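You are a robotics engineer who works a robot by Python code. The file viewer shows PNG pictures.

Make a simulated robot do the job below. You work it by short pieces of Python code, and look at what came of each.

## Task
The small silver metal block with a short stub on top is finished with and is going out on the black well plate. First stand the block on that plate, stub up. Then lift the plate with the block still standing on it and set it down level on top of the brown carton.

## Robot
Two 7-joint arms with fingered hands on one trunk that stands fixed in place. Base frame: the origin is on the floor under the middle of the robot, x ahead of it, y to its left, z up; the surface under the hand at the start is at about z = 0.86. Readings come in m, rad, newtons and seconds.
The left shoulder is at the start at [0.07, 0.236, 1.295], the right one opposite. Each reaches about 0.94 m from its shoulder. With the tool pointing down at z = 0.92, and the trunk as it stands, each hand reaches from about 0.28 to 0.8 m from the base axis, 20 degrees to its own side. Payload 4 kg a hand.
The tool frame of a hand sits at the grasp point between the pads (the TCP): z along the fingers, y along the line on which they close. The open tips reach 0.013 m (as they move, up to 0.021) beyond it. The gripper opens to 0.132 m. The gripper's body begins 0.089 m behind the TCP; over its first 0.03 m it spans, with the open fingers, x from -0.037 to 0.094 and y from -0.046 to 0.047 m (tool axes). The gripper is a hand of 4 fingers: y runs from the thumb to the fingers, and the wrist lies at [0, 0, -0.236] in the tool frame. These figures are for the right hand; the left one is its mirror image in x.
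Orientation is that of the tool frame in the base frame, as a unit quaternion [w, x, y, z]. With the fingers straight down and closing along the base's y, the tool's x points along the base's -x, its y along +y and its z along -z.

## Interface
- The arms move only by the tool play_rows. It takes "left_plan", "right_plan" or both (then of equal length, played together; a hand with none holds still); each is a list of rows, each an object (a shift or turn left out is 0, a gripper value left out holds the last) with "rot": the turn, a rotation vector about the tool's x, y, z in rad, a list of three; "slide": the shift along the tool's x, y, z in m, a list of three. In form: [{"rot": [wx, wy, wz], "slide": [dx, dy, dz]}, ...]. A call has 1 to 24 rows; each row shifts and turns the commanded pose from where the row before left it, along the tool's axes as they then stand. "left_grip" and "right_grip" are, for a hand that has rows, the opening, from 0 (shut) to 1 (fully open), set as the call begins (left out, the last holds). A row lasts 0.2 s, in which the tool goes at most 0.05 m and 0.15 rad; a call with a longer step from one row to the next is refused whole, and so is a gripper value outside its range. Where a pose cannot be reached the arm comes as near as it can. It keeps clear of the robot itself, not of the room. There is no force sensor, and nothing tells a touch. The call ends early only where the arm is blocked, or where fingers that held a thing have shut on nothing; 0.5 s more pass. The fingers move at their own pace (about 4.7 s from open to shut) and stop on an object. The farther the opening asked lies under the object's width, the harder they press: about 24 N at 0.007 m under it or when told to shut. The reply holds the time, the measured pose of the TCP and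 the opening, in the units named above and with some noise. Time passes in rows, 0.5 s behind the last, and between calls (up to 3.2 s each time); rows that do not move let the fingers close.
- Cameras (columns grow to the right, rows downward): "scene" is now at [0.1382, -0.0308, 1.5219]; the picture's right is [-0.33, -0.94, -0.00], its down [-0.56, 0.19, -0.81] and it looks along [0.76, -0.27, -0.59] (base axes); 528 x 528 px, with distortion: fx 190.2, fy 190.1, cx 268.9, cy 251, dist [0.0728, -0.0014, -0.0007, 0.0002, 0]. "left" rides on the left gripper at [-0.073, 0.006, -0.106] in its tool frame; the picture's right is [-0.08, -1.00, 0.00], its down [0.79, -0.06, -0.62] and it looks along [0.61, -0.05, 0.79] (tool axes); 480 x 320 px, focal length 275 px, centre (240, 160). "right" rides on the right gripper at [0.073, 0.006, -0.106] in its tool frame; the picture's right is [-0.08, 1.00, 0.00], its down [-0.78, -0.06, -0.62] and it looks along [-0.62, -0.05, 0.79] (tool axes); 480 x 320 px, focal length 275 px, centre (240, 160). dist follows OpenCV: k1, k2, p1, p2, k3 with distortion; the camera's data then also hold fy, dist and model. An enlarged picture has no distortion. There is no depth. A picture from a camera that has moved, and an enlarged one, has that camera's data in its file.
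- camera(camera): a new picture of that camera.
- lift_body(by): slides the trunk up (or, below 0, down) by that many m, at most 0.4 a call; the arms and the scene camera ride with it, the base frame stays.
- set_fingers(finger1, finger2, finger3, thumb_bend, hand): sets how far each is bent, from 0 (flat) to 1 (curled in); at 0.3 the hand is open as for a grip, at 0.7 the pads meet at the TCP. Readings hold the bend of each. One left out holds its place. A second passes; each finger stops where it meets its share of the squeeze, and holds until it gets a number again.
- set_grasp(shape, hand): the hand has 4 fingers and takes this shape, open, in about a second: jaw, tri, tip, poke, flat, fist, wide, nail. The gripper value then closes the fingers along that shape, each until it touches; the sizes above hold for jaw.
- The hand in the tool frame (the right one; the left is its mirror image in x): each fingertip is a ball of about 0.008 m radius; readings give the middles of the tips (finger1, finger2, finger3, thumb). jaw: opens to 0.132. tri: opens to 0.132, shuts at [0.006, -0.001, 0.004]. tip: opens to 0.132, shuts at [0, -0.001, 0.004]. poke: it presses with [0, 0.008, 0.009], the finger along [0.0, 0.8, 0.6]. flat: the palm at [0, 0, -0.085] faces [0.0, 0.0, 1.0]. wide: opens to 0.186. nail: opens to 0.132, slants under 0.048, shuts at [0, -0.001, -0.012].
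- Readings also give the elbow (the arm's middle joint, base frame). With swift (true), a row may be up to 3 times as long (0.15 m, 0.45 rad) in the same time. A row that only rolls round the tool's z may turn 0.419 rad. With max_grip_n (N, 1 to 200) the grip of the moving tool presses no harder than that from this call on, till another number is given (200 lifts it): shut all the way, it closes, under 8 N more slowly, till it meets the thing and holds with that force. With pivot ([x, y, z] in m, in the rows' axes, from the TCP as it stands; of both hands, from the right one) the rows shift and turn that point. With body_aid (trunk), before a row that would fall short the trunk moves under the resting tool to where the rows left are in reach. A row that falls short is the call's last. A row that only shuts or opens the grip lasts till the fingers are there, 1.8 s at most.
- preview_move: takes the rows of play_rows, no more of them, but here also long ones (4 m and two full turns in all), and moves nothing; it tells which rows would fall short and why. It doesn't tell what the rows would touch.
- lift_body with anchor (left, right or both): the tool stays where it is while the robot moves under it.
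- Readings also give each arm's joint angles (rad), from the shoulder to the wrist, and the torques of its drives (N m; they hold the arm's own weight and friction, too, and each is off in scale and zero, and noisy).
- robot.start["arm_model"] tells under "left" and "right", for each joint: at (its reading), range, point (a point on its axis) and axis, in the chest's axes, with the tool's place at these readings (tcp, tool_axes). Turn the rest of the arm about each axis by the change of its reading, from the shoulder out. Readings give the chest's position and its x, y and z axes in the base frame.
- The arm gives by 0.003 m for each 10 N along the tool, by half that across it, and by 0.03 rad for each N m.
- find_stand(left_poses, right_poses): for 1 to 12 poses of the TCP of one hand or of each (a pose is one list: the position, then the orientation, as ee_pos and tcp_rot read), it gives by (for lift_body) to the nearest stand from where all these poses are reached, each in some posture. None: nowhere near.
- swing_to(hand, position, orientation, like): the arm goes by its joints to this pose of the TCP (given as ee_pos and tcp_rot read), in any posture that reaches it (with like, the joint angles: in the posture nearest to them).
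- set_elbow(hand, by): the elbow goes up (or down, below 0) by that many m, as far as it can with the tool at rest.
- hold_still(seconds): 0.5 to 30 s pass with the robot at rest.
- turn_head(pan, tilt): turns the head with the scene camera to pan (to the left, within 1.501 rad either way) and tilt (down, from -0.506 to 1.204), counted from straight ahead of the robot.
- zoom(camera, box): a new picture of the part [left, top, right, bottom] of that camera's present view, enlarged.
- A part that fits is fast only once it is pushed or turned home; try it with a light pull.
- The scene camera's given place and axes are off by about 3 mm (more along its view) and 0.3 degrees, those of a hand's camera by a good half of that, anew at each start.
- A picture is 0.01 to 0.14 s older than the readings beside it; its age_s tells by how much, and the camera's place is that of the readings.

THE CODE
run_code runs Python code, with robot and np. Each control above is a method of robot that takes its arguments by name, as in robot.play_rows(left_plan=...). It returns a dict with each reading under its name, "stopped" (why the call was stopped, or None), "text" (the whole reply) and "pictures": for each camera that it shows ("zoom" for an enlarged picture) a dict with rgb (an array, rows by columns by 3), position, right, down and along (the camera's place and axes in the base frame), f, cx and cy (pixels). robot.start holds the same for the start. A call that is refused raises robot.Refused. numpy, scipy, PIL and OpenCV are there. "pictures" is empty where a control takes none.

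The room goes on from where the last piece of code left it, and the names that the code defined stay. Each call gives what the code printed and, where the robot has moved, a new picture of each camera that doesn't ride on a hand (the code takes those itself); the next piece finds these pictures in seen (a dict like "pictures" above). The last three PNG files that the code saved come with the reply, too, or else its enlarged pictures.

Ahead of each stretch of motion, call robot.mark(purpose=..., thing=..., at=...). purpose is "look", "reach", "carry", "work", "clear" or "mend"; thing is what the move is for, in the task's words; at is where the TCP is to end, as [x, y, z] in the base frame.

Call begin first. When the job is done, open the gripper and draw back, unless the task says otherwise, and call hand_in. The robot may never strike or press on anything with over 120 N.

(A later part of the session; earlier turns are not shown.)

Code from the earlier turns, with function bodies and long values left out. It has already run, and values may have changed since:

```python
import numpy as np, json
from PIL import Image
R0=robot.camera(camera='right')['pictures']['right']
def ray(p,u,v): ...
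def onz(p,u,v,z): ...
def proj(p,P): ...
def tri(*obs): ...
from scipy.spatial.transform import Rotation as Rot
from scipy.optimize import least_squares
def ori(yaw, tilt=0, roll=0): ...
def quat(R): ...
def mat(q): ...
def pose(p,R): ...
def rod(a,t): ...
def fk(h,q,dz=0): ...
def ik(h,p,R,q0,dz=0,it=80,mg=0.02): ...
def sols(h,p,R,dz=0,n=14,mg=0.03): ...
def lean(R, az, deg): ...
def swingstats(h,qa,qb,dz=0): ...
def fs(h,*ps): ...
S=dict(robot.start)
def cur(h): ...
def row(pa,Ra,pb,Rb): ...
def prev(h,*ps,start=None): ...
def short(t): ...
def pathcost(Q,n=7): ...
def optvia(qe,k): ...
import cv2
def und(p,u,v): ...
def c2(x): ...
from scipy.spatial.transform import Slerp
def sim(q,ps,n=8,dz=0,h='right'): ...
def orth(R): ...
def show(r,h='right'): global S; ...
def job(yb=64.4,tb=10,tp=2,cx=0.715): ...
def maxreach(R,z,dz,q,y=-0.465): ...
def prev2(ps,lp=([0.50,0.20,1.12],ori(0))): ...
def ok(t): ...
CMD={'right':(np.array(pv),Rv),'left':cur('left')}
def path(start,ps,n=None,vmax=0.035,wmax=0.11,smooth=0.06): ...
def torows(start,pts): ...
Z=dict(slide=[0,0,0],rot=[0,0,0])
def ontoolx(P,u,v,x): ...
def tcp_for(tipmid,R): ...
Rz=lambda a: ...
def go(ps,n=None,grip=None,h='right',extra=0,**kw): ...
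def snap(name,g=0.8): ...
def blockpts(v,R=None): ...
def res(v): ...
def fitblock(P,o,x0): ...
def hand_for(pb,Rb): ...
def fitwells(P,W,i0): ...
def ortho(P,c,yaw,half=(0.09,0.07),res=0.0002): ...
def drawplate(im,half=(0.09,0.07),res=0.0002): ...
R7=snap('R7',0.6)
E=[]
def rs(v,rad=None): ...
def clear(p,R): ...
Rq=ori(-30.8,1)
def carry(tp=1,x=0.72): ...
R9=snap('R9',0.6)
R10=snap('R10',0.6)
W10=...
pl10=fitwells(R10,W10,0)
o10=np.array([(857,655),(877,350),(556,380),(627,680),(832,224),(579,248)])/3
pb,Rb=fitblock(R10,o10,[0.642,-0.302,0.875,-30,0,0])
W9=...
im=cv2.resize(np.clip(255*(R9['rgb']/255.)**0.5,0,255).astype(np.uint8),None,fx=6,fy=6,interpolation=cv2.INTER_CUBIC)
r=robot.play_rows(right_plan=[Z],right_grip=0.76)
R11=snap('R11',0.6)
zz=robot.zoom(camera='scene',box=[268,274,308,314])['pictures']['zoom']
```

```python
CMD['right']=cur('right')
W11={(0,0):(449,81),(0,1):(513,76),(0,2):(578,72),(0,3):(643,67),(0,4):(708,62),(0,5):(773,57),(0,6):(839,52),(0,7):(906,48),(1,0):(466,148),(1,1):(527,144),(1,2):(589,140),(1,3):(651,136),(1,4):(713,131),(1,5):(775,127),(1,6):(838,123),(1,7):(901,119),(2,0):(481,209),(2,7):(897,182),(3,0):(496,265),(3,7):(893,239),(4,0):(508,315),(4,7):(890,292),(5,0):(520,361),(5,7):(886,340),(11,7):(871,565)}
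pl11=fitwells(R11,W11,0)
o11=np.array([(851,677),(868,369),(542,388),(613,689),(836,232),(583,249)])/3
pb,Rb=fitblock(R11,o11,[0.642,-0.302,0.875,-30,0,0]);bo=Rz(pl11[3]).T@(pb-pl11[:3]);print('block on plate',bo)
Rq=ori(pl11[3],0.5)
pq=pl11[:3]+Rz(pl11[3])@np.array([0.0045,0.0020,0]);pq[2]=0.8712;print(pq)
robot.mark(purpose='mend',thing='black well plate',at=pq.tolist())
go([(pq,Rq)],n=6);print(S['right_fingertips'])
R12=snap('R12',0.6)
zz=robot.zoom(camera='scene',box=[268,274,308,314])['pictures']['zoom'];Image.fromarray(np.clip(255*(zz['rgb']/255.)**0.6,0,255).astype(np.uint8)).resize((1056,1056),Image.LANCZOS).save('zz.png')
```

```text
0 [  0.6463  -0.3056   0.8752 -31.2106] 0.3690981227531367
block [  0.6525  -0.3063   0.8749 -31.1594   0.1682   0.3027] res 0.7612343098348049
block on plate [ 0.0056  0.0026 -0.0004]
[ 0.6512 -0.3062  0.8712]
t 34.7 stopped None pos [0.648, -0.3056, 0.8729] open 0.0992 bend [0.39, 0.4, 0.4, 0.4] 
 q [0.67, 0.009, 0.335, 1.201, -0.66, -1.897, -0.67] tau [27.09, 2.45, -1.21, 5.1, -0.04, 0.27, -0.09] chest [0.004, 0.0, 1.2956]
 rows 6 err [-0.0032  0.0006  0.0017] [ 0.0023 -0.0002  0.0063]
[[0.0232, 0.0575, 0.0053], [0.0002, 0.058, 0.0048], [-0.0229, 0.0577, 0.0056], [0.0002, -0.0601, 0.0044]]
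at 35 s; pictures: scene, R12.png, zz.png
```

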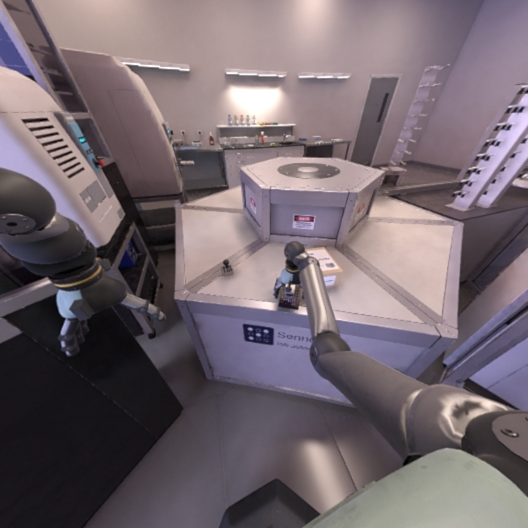

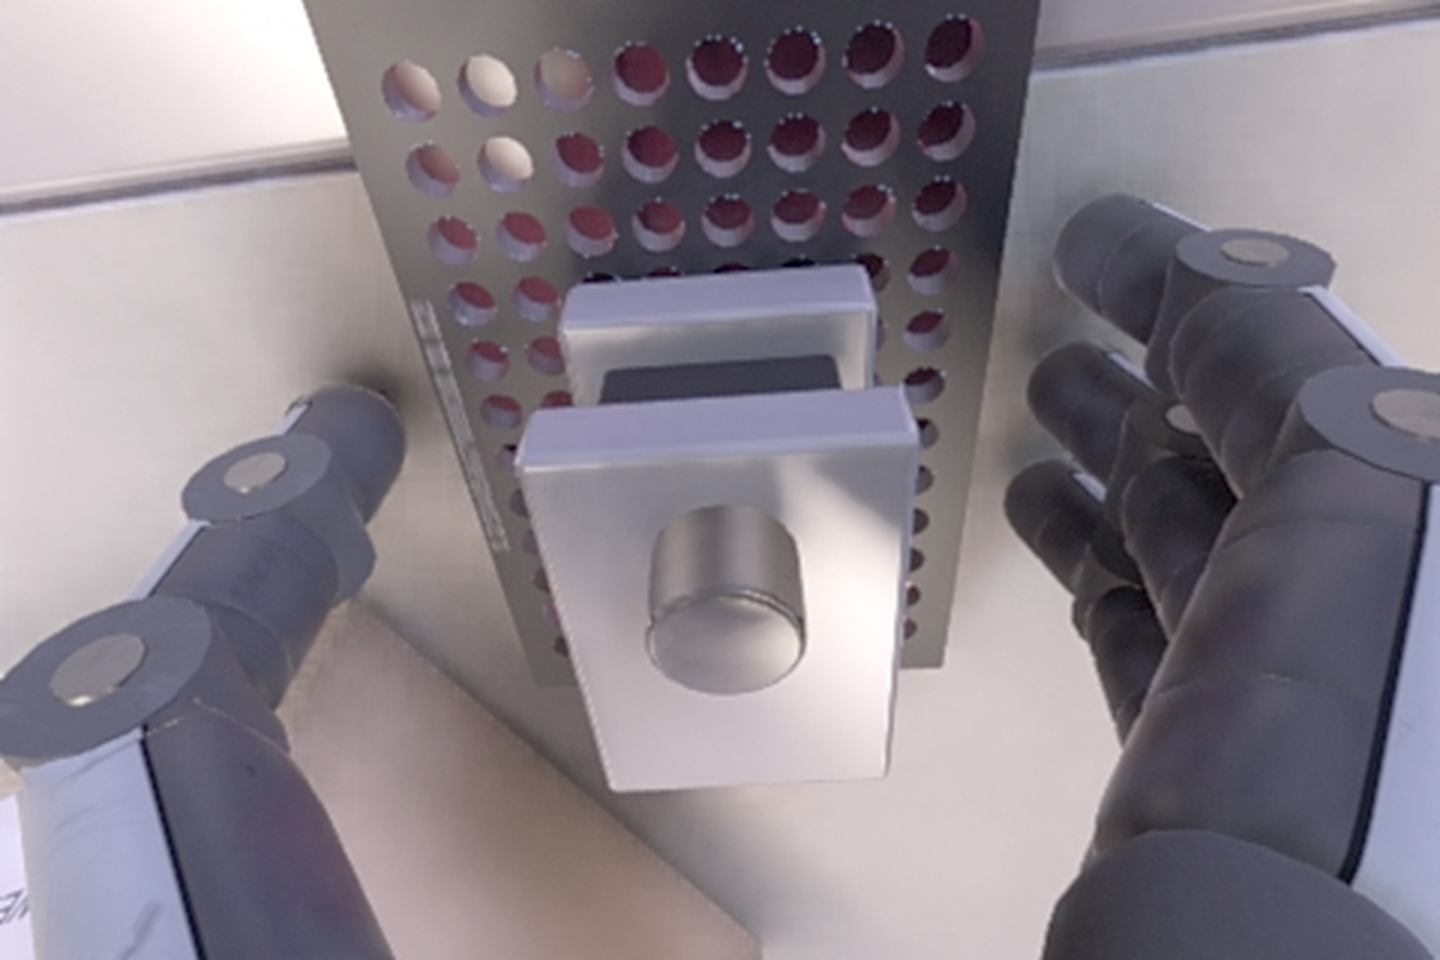

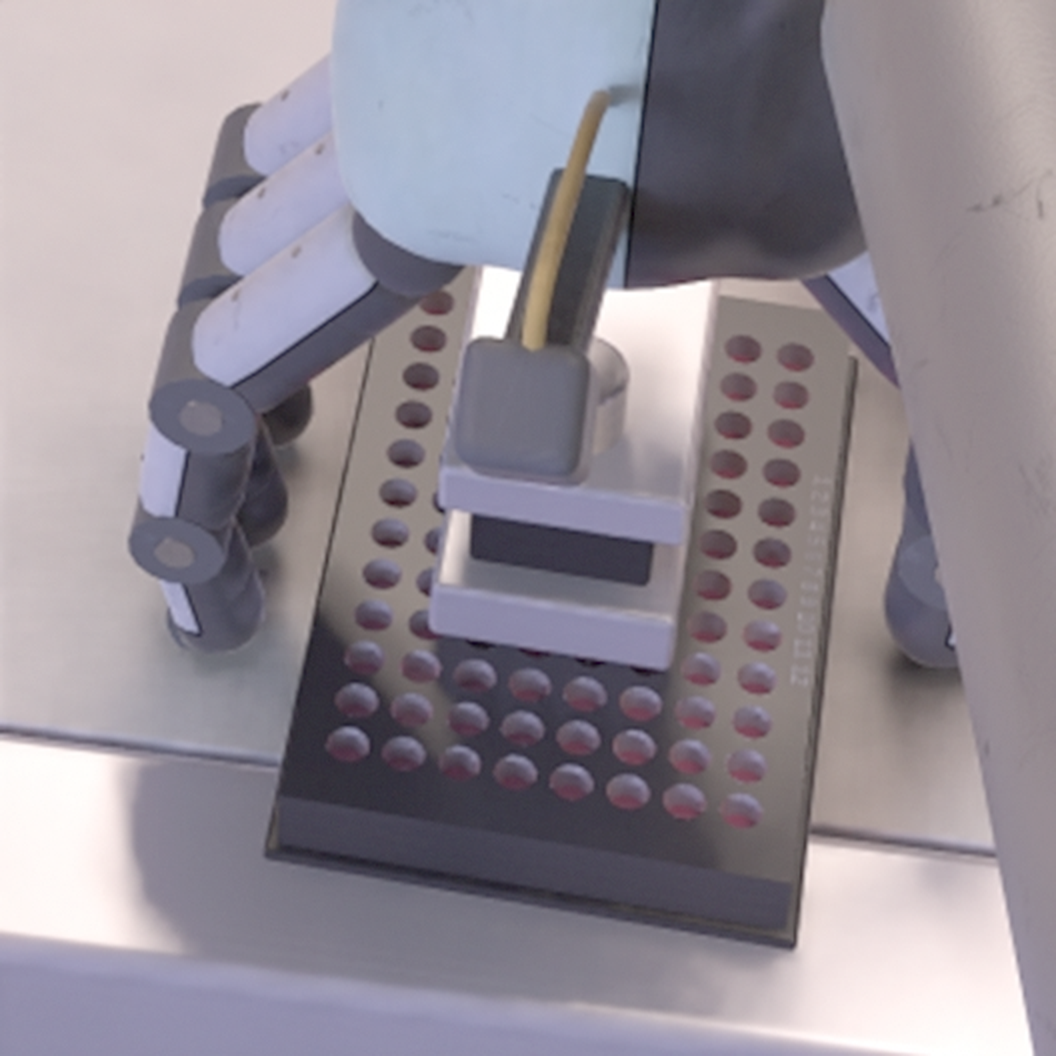

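```python
def platefit(P,x0,verbose=True):
    # 6-dof fit of the plate by its two long edges and well rims
    pass
r=robot.play_rows(right_plan=[Z],right_grip=0.53,max_grip_n=8);show(r);print(S['right_fingertips'])
R13=snap('R13',0.6)
zz=robot.zoom(camera='scene',box=[268,274,308,314])['pictures']['zoom'];Image.fromarray(np.clip(255*(zz['rgb']/255.)**0.6,0,255).astype(np.uint8)).resize((1056,1056),Image.LANCZOS).save('zz.png')
```

```text
t 36.2 stopped None pos [0.6517, -0.3051, 0.8743] open 0.0763 bend [0.48, 0.48, 0.48, 0.47] 
 q [0.672, 0.007, 0.339, 1.201, -0.66, -1.895, -0.672] tau [24.66, 4.11, -0.86, 4.83, -0.02, -0.96, -0.12] chest [0.0045, 0.0008, 1.294]
[[0.0233, 0.0441, 0.005], [0.0, 0.0454, 0.0053], [-0.0235, 0.0454, 0.0047], [0.0001, -0.0497, 0.0044]]
at 36 s; pictures: scene, R13.png, zz.png
```

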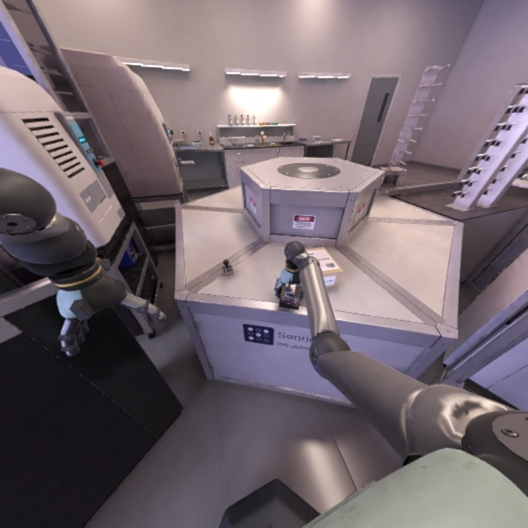

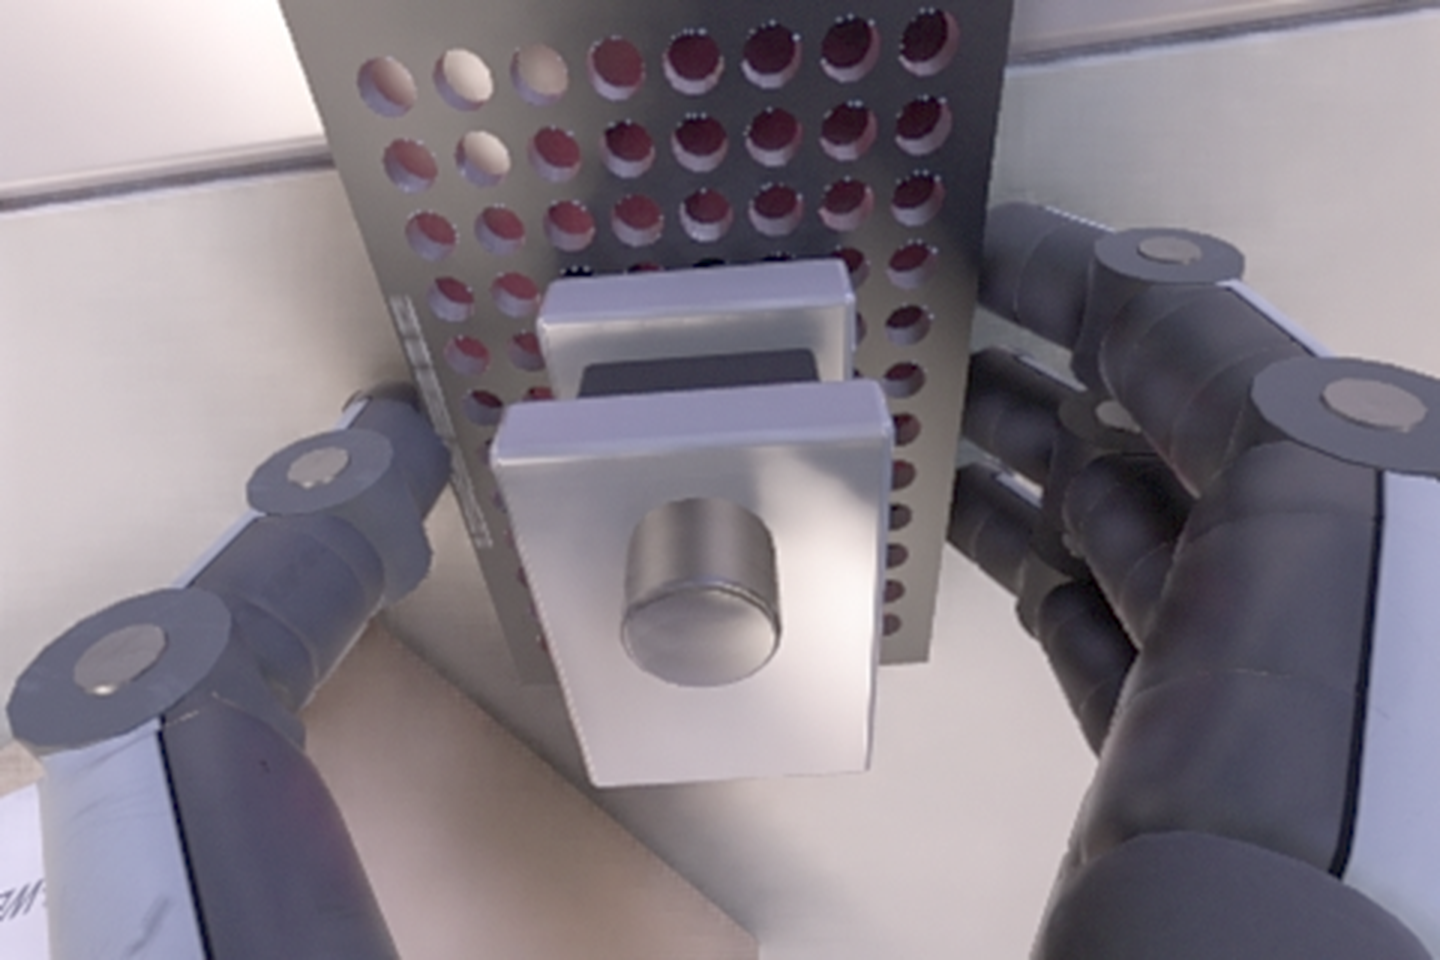

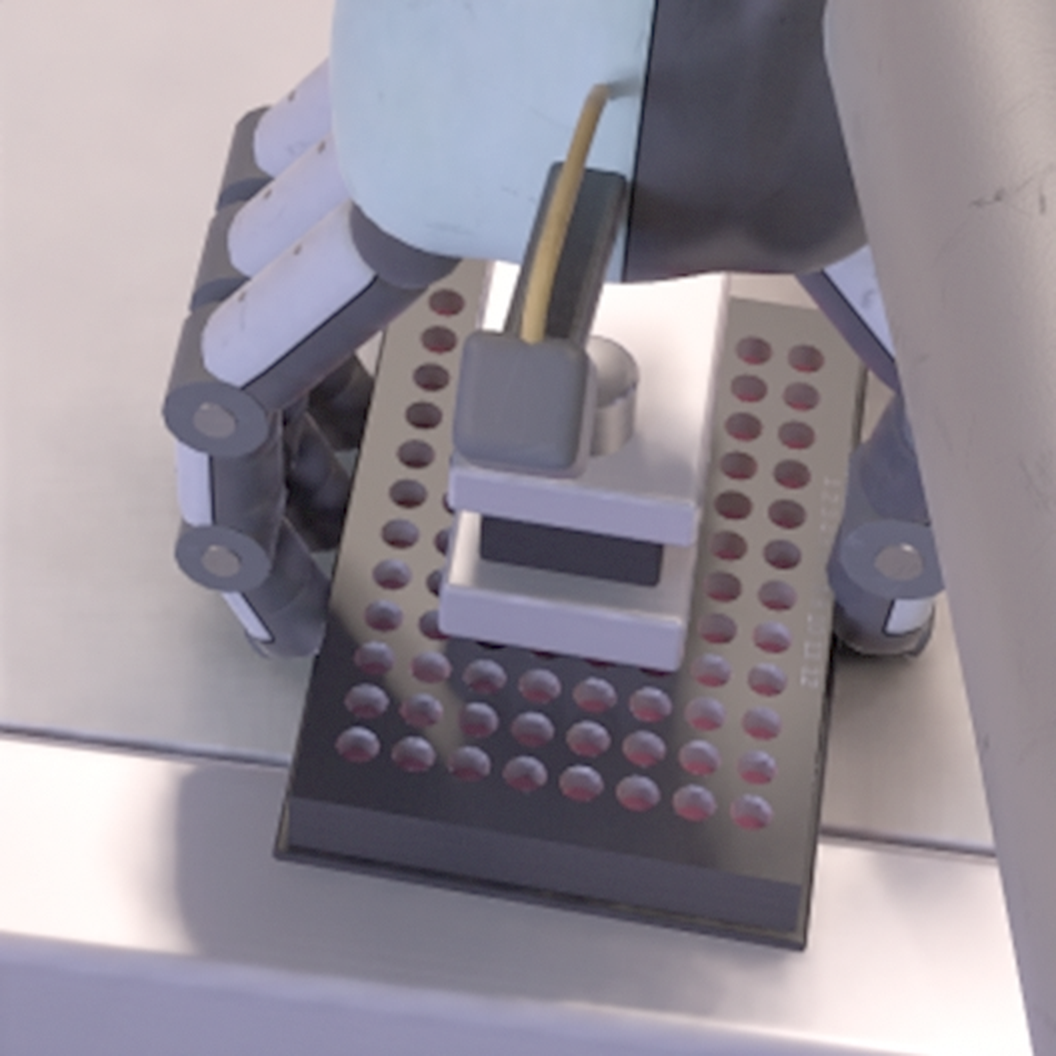

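```python
robot.mark(purpose='carry',thing='black well plate with the block on it',at=[0.72,-0.476,0.973])
go([(pq+[0,0,0.009],Rq)],n=4);print(S['right_fingertips'])
R14=snap('R14',0.6)
def szoom(box=[268,274,308,314]):
    zz=robot.zoom(camera='scene',box=box)['pictures']['zoom'];Image.fromarray(np.clip(255*(zz['rgb']/255.)**0.6,0,255).astype(np.uint8)).resize((1056,1056),Image.LANCZOS).save('zz.png');return zz
zz=szoom()
```

```text
t 37.3 stopped None pos [0.6492, -0.307, 0.8794] open 0.0751 bend [0.49, 0.49, 0.48, 0.46] 
 q [0.675, 0.003, 0.339, 1.215, -0.66, -1.918, -0.672] tau [32.69, 2.27, -1.89, 6.58, 0.04, 0.14, -0.13] chest [0.005, 0.0003, 1.2943]
 rows 4 err [-0.002  -0.0008 -0.0008] [-0.0015  0.0008  0.0024]
[[0.0237, 0.0427, 0.0042], [0.0002, 0.0427, 0.0061], [-0.0236, 0.0433, 0.006], [0.0004, -0.0503, 0.0038]]
at 37 s; pictures: scene, R14.png, zz.png
```

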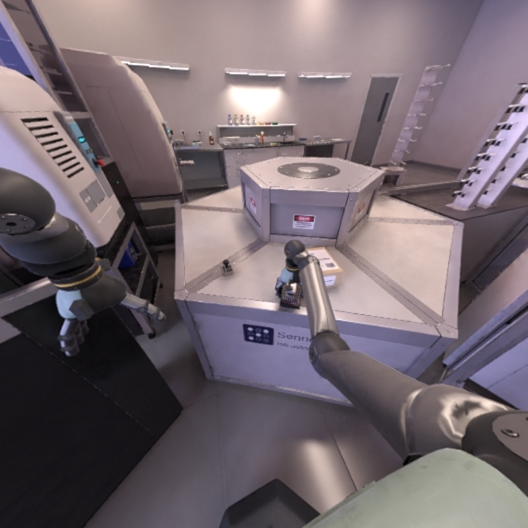

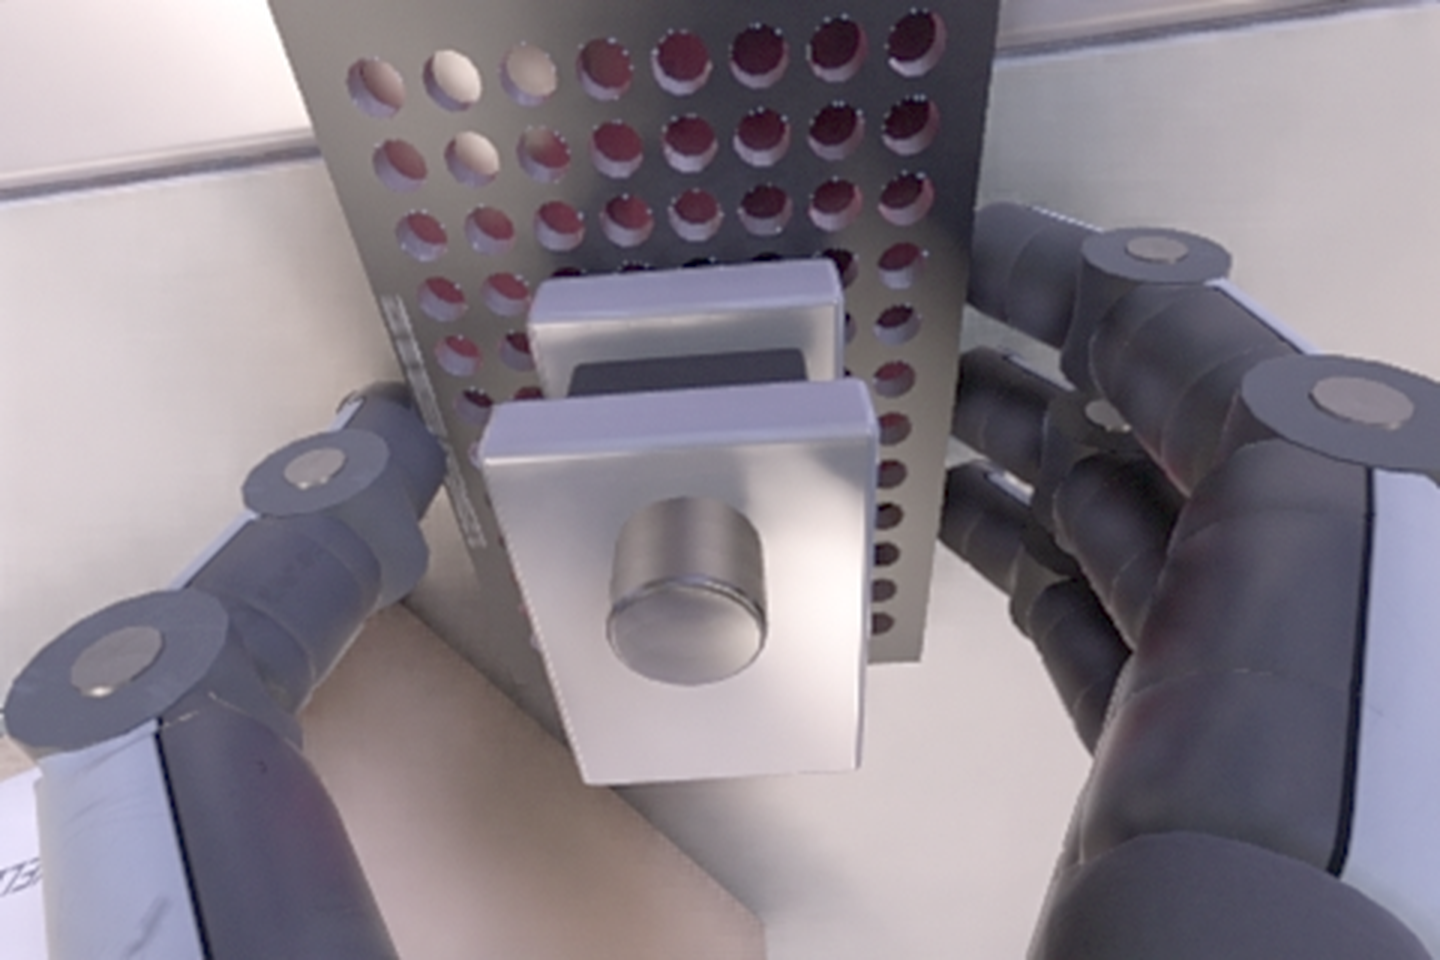

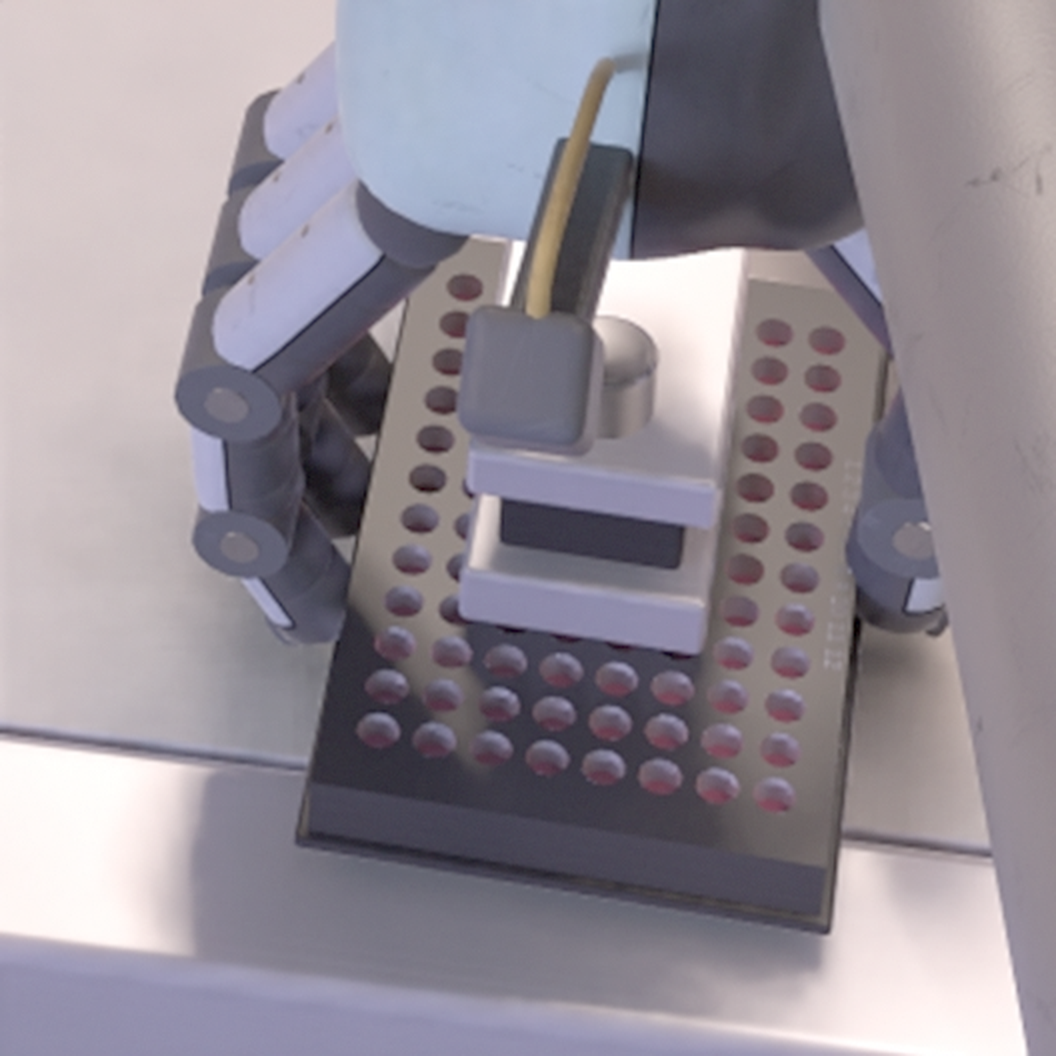

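```python
W14={(0,0):(375,88),(0,1):(452,81),(0,2):(528,75),(0,3):(605,68),(0,4):(682,62),(0,5):(759,55),(0,6):(837,49),(0,7):(916,42),(1,0):(399,165),(1,1):(471,159),(1,2):(544,154),(1,3):(616,148),(1,4):(689,143),(1,5):(762,137),(1,6):(836,131),(1,7):(910,125),(2,0):(422,235),(2,7):(906,198),(3,0):(442,298),(3,7):(901,264),(4,0):(459,354),(4,7):(896,323),(5,0):(475,404),(5,7):(892,378),(11,7):(878,623)}
LW=np.array([[(i-5.5)*0.009,(j-3.5)*0.009,0] for i,j in W14]);oW=np.array(list(W14.values()))/3
E3=lambda a:Rot.from_euler('ZYX',a,degrees=True).as_matrix()
def fit6(P,o):
    p,R=cur('right');a=np.degrees(np.arctan2(-R[1,0],-R[0,0]))
    s=least_squares(lambda v:(np.array([proj(P,b) for b in LW@E3(v[3:]).T+v[:3]])-o).ravel(),[*p,a,0,0])
    C=np.array([P['right'],P['down'],P['along']])
    cam=C@(s.x[:3]-P['position']);T=np.array([[-0.08,1,0],[-0.78,-0.06,-0.62],[-0.62,-0.05,0.79]])
    print('plate',s.x,'res %.2f'%np.abs(s.fun).max(),'in tool mm',1000*(orth(T).T@cam+[0.073,0.006,-0.106]));return s.x
mask=np.zeros((320,480),np.uint8)
cv2.fillPoly(mask,[(np.array([(300,20),(975,10),(945,380),(928,668),(872,668),(890,380),(850,245),(520,265),(470,420),(430,400)])/3).astype(np.int32)],255)
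def feat(P):
    g=np.log(P['rgb'].astype(np.float32).mean(2)+8);g=cv2.GaussianBlur(g,(0,0),0.9)
    m=np.hypot(cv2.Sobel(g,cv2.CV_32F,1,0),cv2.Sobel(g,cv2.CV_32F,0,1));return np.sqrt(m)
def track(P):
    H=np.eye(3,dtype=np.float32)
    for gs in (9,3): cc,H=cv2.findTransformECC(feat(P),feat(R14),H,cv2.MOTION_HOMOGRAPHY,(3,200,1e-6),mask,gs)
    o=cv2.perspectiveTransform(oW[None]-0.5,np.linalg.inv(H))[0]+0.5;print('cc %.2f'%cc,'shift',np.abs(o-oW).max(0));return fit6(P,o)
fit6(R14,oW)
r=robot.hold_still(seconds=1.5);show(r);print(S['right_fingertips'])
R15=snap('R15',0.6);track(R15);print('before lift');track(R13)
```

```text
plate [  0.643   -0.309    0.8791 -31.3154   0.2351  -0.622 ] res 0.78 in tool mm [ 2.8028 -5.0197 -0.7596]
t 38.8 stopped None pos [0.6496, -0.3067, 0.8794] open 0.0751 bend [0.49, 0.49, 0.48, 0.46] 
 q [0.675, 0.003, 0.339, 1.213, -0.66, -1.916, -0.672] tau [31.89, 2.35, -1.59, 6.7, 0.04, 0.09, -0.17] chest [0.0052, 0.0002, 1.2943]
[[0.0237, 0.0427, 0.0042], [0.0002, 0.0427, 0.0061], [-0.0236, 0.0433, 0.006], [0.0004, -0.0503, 0.0038]]
cc 0.98 shift [0.0821 0.073 ]
plate [  0.6435  -0.3088   0.879  -31.3214   0.2703  -0.6073] res 0.79 in tool mm [ 2.8103 -5.0139 -0.7627]
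before lift
cc 0.94 shift [4.2596 0.3322]
plate [  0.6455  -0.3063   0.875  -31.3265   0.0615   0.008 ] res 0.72 in tool mm [ 2.8168 -3.669  -1.0855]
at 39 s; pictures: scene, R15.png
```

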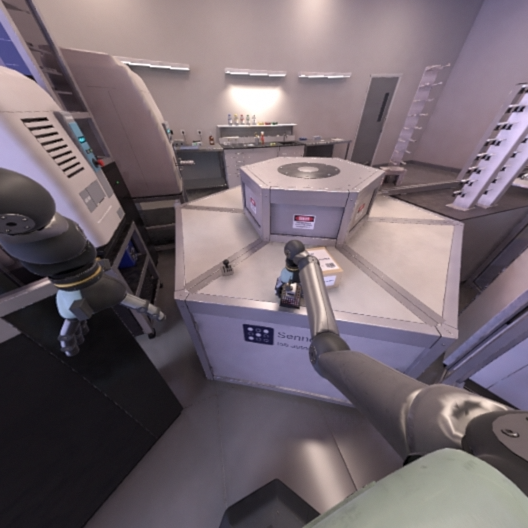

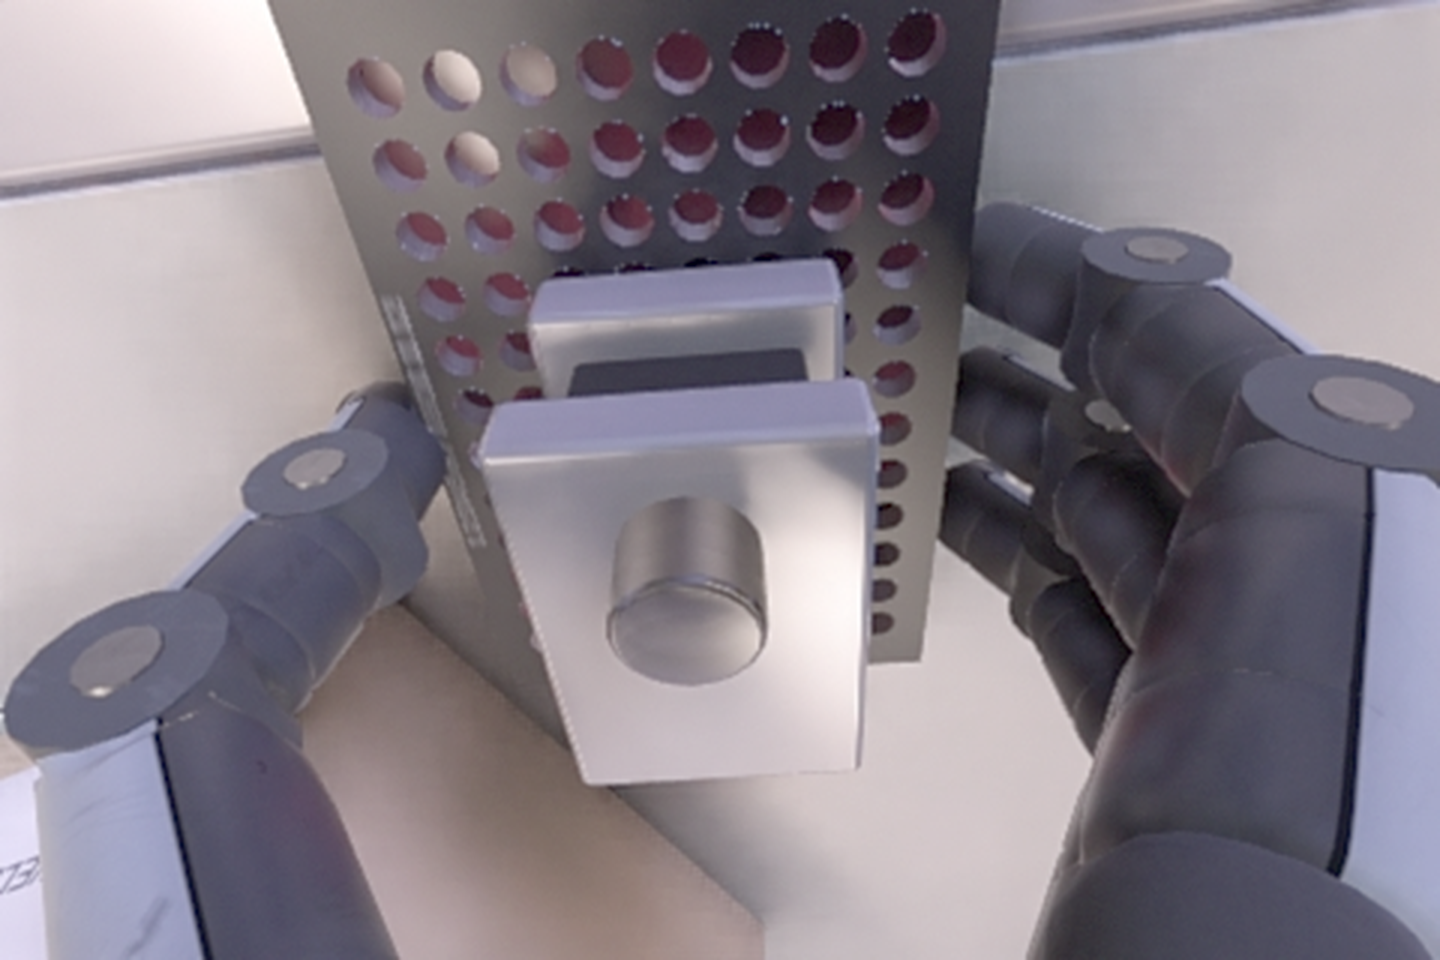

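```python
def path2(start,ps,n,ramp=4.0,smooth=0.1):
    W=[start]+[(np.array(p,float),R) for p,R in ps]
    L=[np.linalg.norm(b[0]-a[0]) for a,b in zip(W[:-1],W[1:])];T=np.r_[0,np.cumsum(L)];T/=T[-1]
    w=np.minimum(1,np.minimum(np.arange(n)+0.7,n-np.arange(n)-0.3)/ramp);s=np.cumsum(w)/w.sum()
    sl=Slerp(T,Rot.from_matrix([x[1] for x in W]));P=np.array([x[0] for x in W]);out=[]
    for u in np.clip(s,0,1):
        h=min(smooth,u,1-u);us=np.clip(np.linspace(u-h,u+h,15),0,1)
        out.append((np.array([np.interp(us,T,P[:,i]).mean() for i in range(3)]),sl(us).mean().as_matrix()))
    return out
tp=0.9
ps=[([0.716,-0.306,0.978],ori(-22,tp,0.4)),([0.727,-0.345,0.998],ori(-17,tp,0.4)),([0.724,-0.41,0.998],ori(-12,tp,0.4)),([0.7195,-0.468,0.990],ori(-7.5,tp,0.4))]
pts=path2(CMD['right'],ps,24)
print([float(round(clear(p+[-0.005,-0.002,-0.001],R),3)) for p,R in pts])
q=np.array(S['right_joint angles']);off=fk('right',q)[0]-CMD['right'][0];Roff=orth(fk('right',q)[1])@CMD['right'][1].T
for p,R in pts[::3]+[pts[-1]]:
    q,e=ik('right',p+off,Roff@R,q);print(np.round(p,3),np.round(q,2),round(e,4))
rows=torows(CMD['right'],pts)
t=robot.preview_move(right_plan=rows)['text'];print(short(t))
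print(short(prev('right',*pts[::2],pts[-1],(pts[-1][0]-[0,0,0.018],pts[-1][1]),start=CMD['right'])))
if t.startswith('every') and min(clear(p+[-0.005,-0.002,-0.001],R) for p,R in pts)>0.012:
    robot.mark(purpose='carry',thing='black well plate with the block on it',at=[0.718,-0.469,0.974])
    r=robot.play_rows(right_plan=rows);show(r);CMD['right']=pts[-1];print(S['right_fingertips'])
    R16=snap('R16',0.6);zz=szoom([285,225,355,295]);track(R16)
```

```text
[0.021, 0.021, 0.022, 0.018, 0.018, 0.025, 0.03, 0.031, 0.031, 0.027, 0.023, 0.019, 0.02, 0.021, 0.021, 0.022, 0.021, 0.021, 0.019, 0.018, 0.016, 0.015, 0.014, 0.014]
[ 0.653 -0.306  0.882] [ 0.68  0.    0.34  1.21 -0.66 -1.92 -0.67] 0.0
[ 0.668 -0.306  0.906] [ 0.75  0.01  0.34  1.16 -0.66 -1.94 -0.71] 0.0
[ 0.691 -0.306  0.941] [ 0.86  0.02  0.33  1.07 -0.66 -1.96 -0.75] 0.0
[ 0.713 -0.312  0.974] [ 0.96  0.05  0.32  0.96 -0.66 -1.95 -0.8 ] 0.0001
[ 0.724 -0.341  0.993] [ 1.05  0.11  0.33  0.84 -0.68 -1.93 -0.89] 0.0001
[ 0.725 -0.382  0.998] [ 1.1   0.19  0.34  0.75 -0.7  -1.9  -0.98] 0.0001
[ 0.723 -0.424  0.996] [ 1.14  0.27  0.33  0.65 -0.72 -1.84 -1.07] 0.0002
[ 0.72  -0.46   0.991] [ 1.18  0.35  0.28  0.53 -0.7  -1.75 -1.17] 0.0
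[ 0.72  -0.468  0.99 ] [ 1.19  0.37  0.26  0.49 -0.69 -1.73 -1.2 ] 0.0
every row is in reach
every row is in reach
t 44.5 stopped None pos [0.7179, -0.467, 0.9907] open 0.0751 bend [0.49, 0.49, 0.48, 0.46] 
 q [1.178, 0.358, 0.29, 0.532, -0.705, -1.758, -1.18] tau [37.95, 5.29, -0.1, 6.66, 0.07, 0.24, -0.19] chest [0.006, -0.0005, 1.2936]
[[0.0237, 0.0427, 0.0042], [0.0002, 0.0427, 0.0061], [-0.0236, 0.0433, 0.006], [0.0004, -0.0503, 0.0038]]
cc 0.81 shift [0.7627 0.457 ]
plate [ 0.7137 -0.4717  0.9908 -8.0308 -0.0959  0.1928] res 0.67 in tool mm [ 2.8054 -5.0497 -0.6853]
at 44 s; pictures: scene, R16.png, zz.png
```

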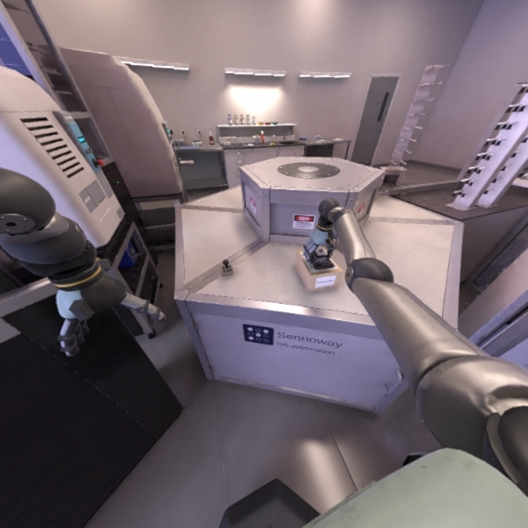

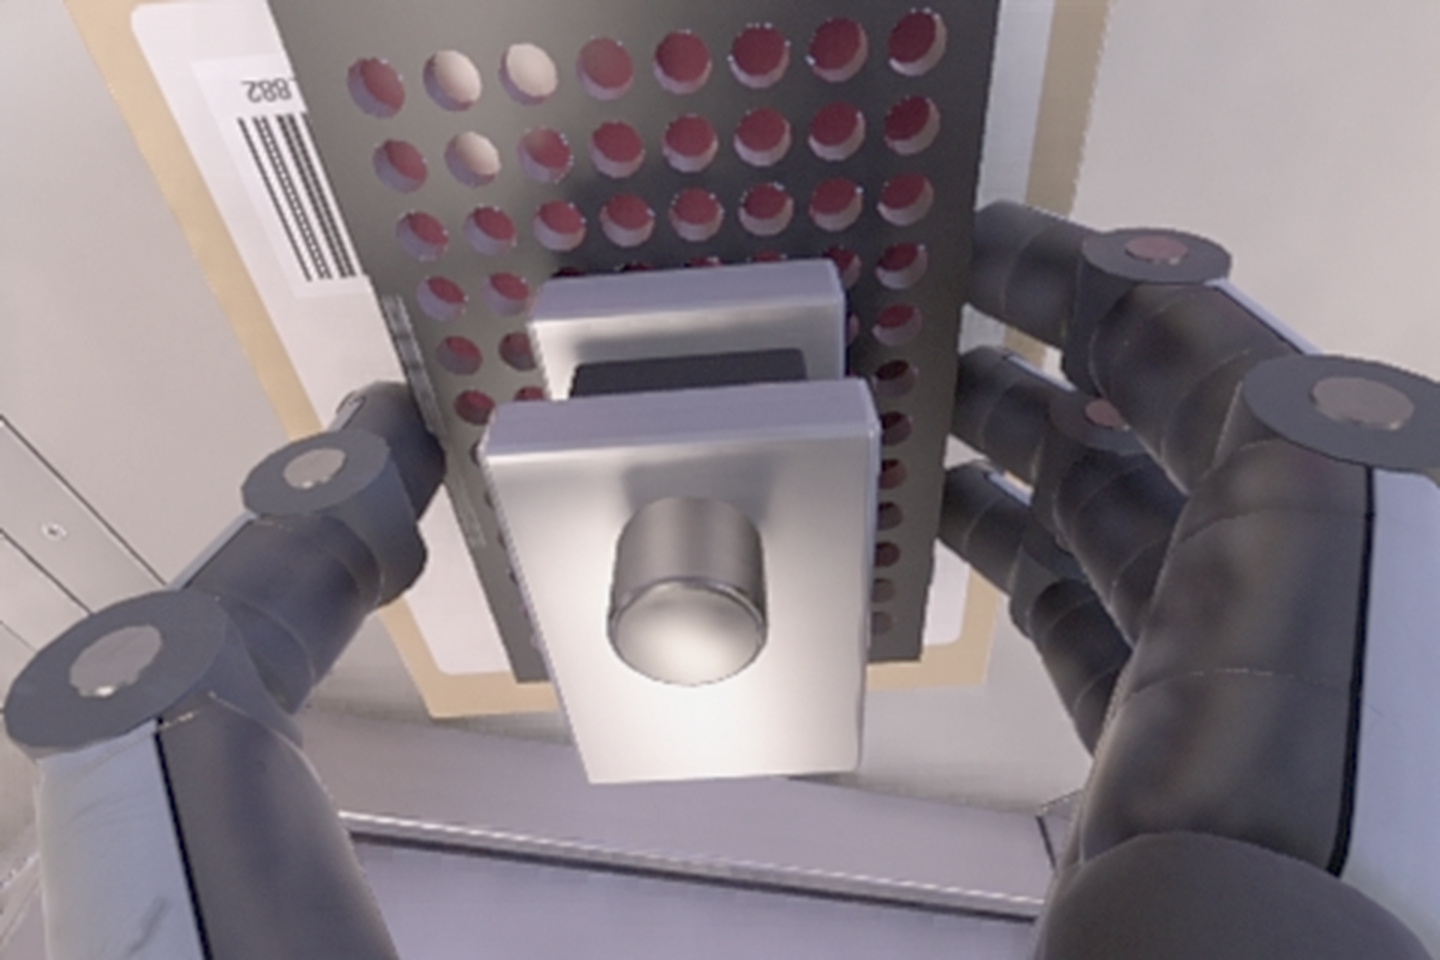

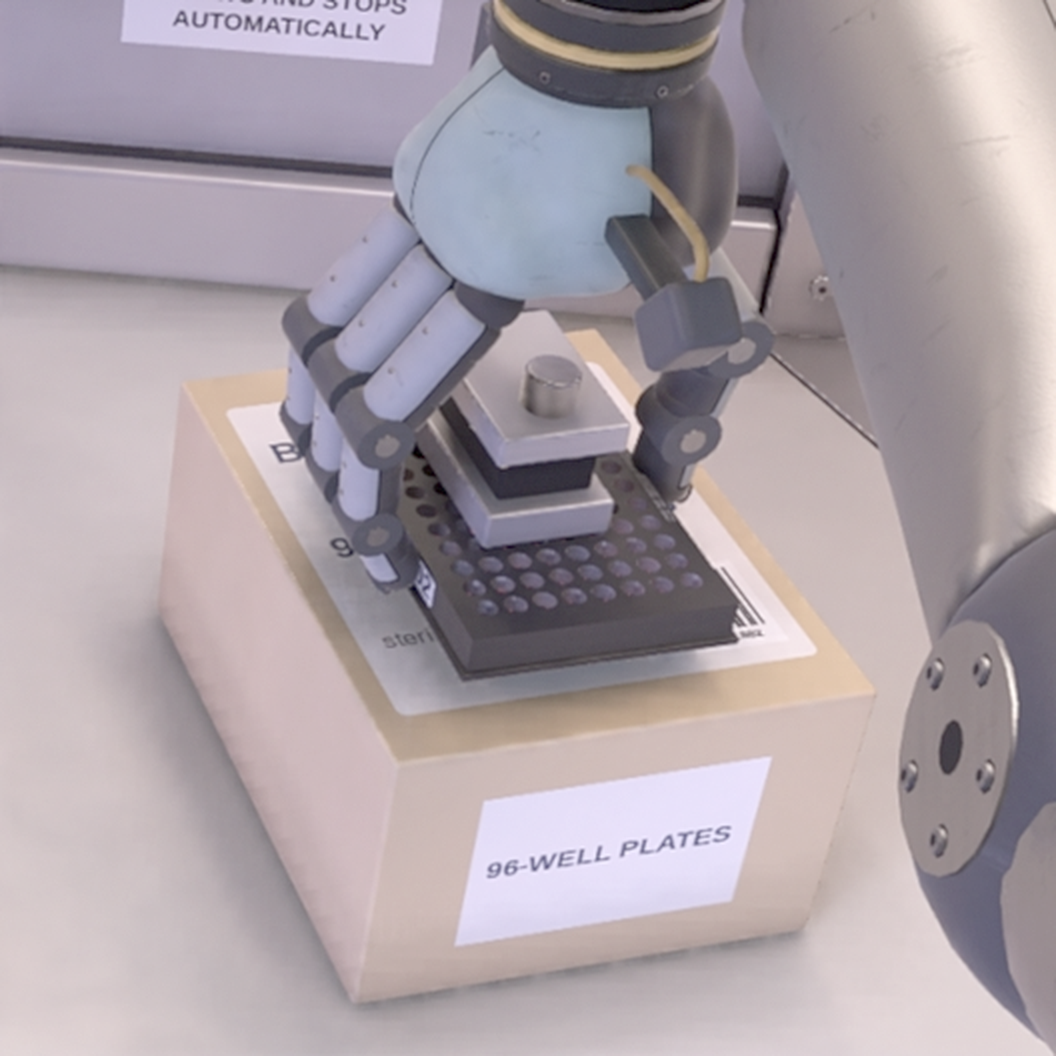

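```python
pc_=np.array([0.7137,-0.4717,0])
for z in (0.956,0.958,0.96,0.962,0.964):
    A=[Rz(-7).T@(onz(R16,u/3,v/3,z)-pc_) for u,v in [(68,0),(1110,0),(430,717),(983,683)]]
    B=[Rz(-7).T@(onz(R0,u/2,v/2,z)-pc_) for u,v in [(347,298),(559,306),(366,467),(533,471)]]
    C=[Rz(-7).T@(onz(zz,u/2,v/2,z)-pc_) for u,v in [(876,692),(398,764),(594,329),(183,383)]]
    print(z,'hand',np.round(np.array(A)[:,:2],4).tolist(),'w %.4f'%(A[1][1]-A[0][1]),'| R0 near %.4f w %.4f'%(B[0][0],B[1][1]-B[0][1]),'| scene w %.4f l %.4f'%(C[1][1]-C[0][1],C[3][0]-C[1][0]))
```

```text
0.956 hand [[-0.0584, -0.0851], [-0.0446, 0.0678], [0.1193, -0.0871], [0.1196, 0.0674]] w 0.1529 | R0 near -0.0742 w 0.1501 | scene w 0.1481 l 0.1881
0.958 hand [[-0.0586, -0.0837], [-0.045, 0.067], [0.1166, -0.0857], [0.1169, 0.0666]] w 0.1507 | R0 near -0.0757 w 0.1491 | scene w 0.1476 l 0.1874
0.96 hand [[-0.0588, -0.0823], [-0.0453, 0.0662], [0.1138, -0.0843], [0.1141, 0.0658]] w 0.1485 | R0 near -0.0771 w 0.1482 | scene w 0.1471 l 0.1868
0.962 hand [[-0.059, -0.0809], [-0.0457, 0.0654], [0.1111, -0.0829], [0.1114, 0.065]] w 0.1463 | R0 near -0.0786 w 0.1472 | scene w 0.1465 l 0.1861
0.964 hand [[-0.0592, -0.0796], [-0.0461, 0.0645], [0.1083, -0.0815], [0.1086, 0.0642]] w 0.1441 | R0 near -0.0801 w 0.1463 | scene w 0.1460 l 0.1854
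at 44 s; pictures: none, as the robot has not moved
```

```python
pf=CMD['right'][0]+[0,0,-0.0178];Rf=CMD['right'][1]
go([(pf,Rf)],n=7);print(S['right_fingertips'])
R17=snap('R17',0.6);zz=szoom([290,235,345,290]);track(R17)
```

```text
t 46.0 stopped None pos [0.7161, -0.4668, 0.9742] open 0.075 bend [0.49, 0.49, 0.49, 0.46] 
 q [1.166, 0.365, 0.265, 0.506, -0.684, -1.712, -1.194] tau [35.1, 6.16, 0.15, 6.08, 0.06, 0.08, -0.24] chest [0.0057, -0.0001, 1.2937]
 rows 7 err [-0.0034  0.0012  0.002 ] [ 0.0018 -0.004  -0.0032]
[[0.0237, 0.0427, 0.0042], [0.0002, 0.0427, 0.0061], [-0.0236, 0.0433, 0.006], [0.0004, -0.0503, 0.0038]]
cc 0.79 shift [0.7701 0.7885]
plate [ 0.7134 -0.4714  0.9748 -7.9701  0.4183  0.3073] res 0.67 in tool mm [ 2.7871 -5.0924 -0.7736]
at 46 s; pictures: scene, R17.png, zz.png
```

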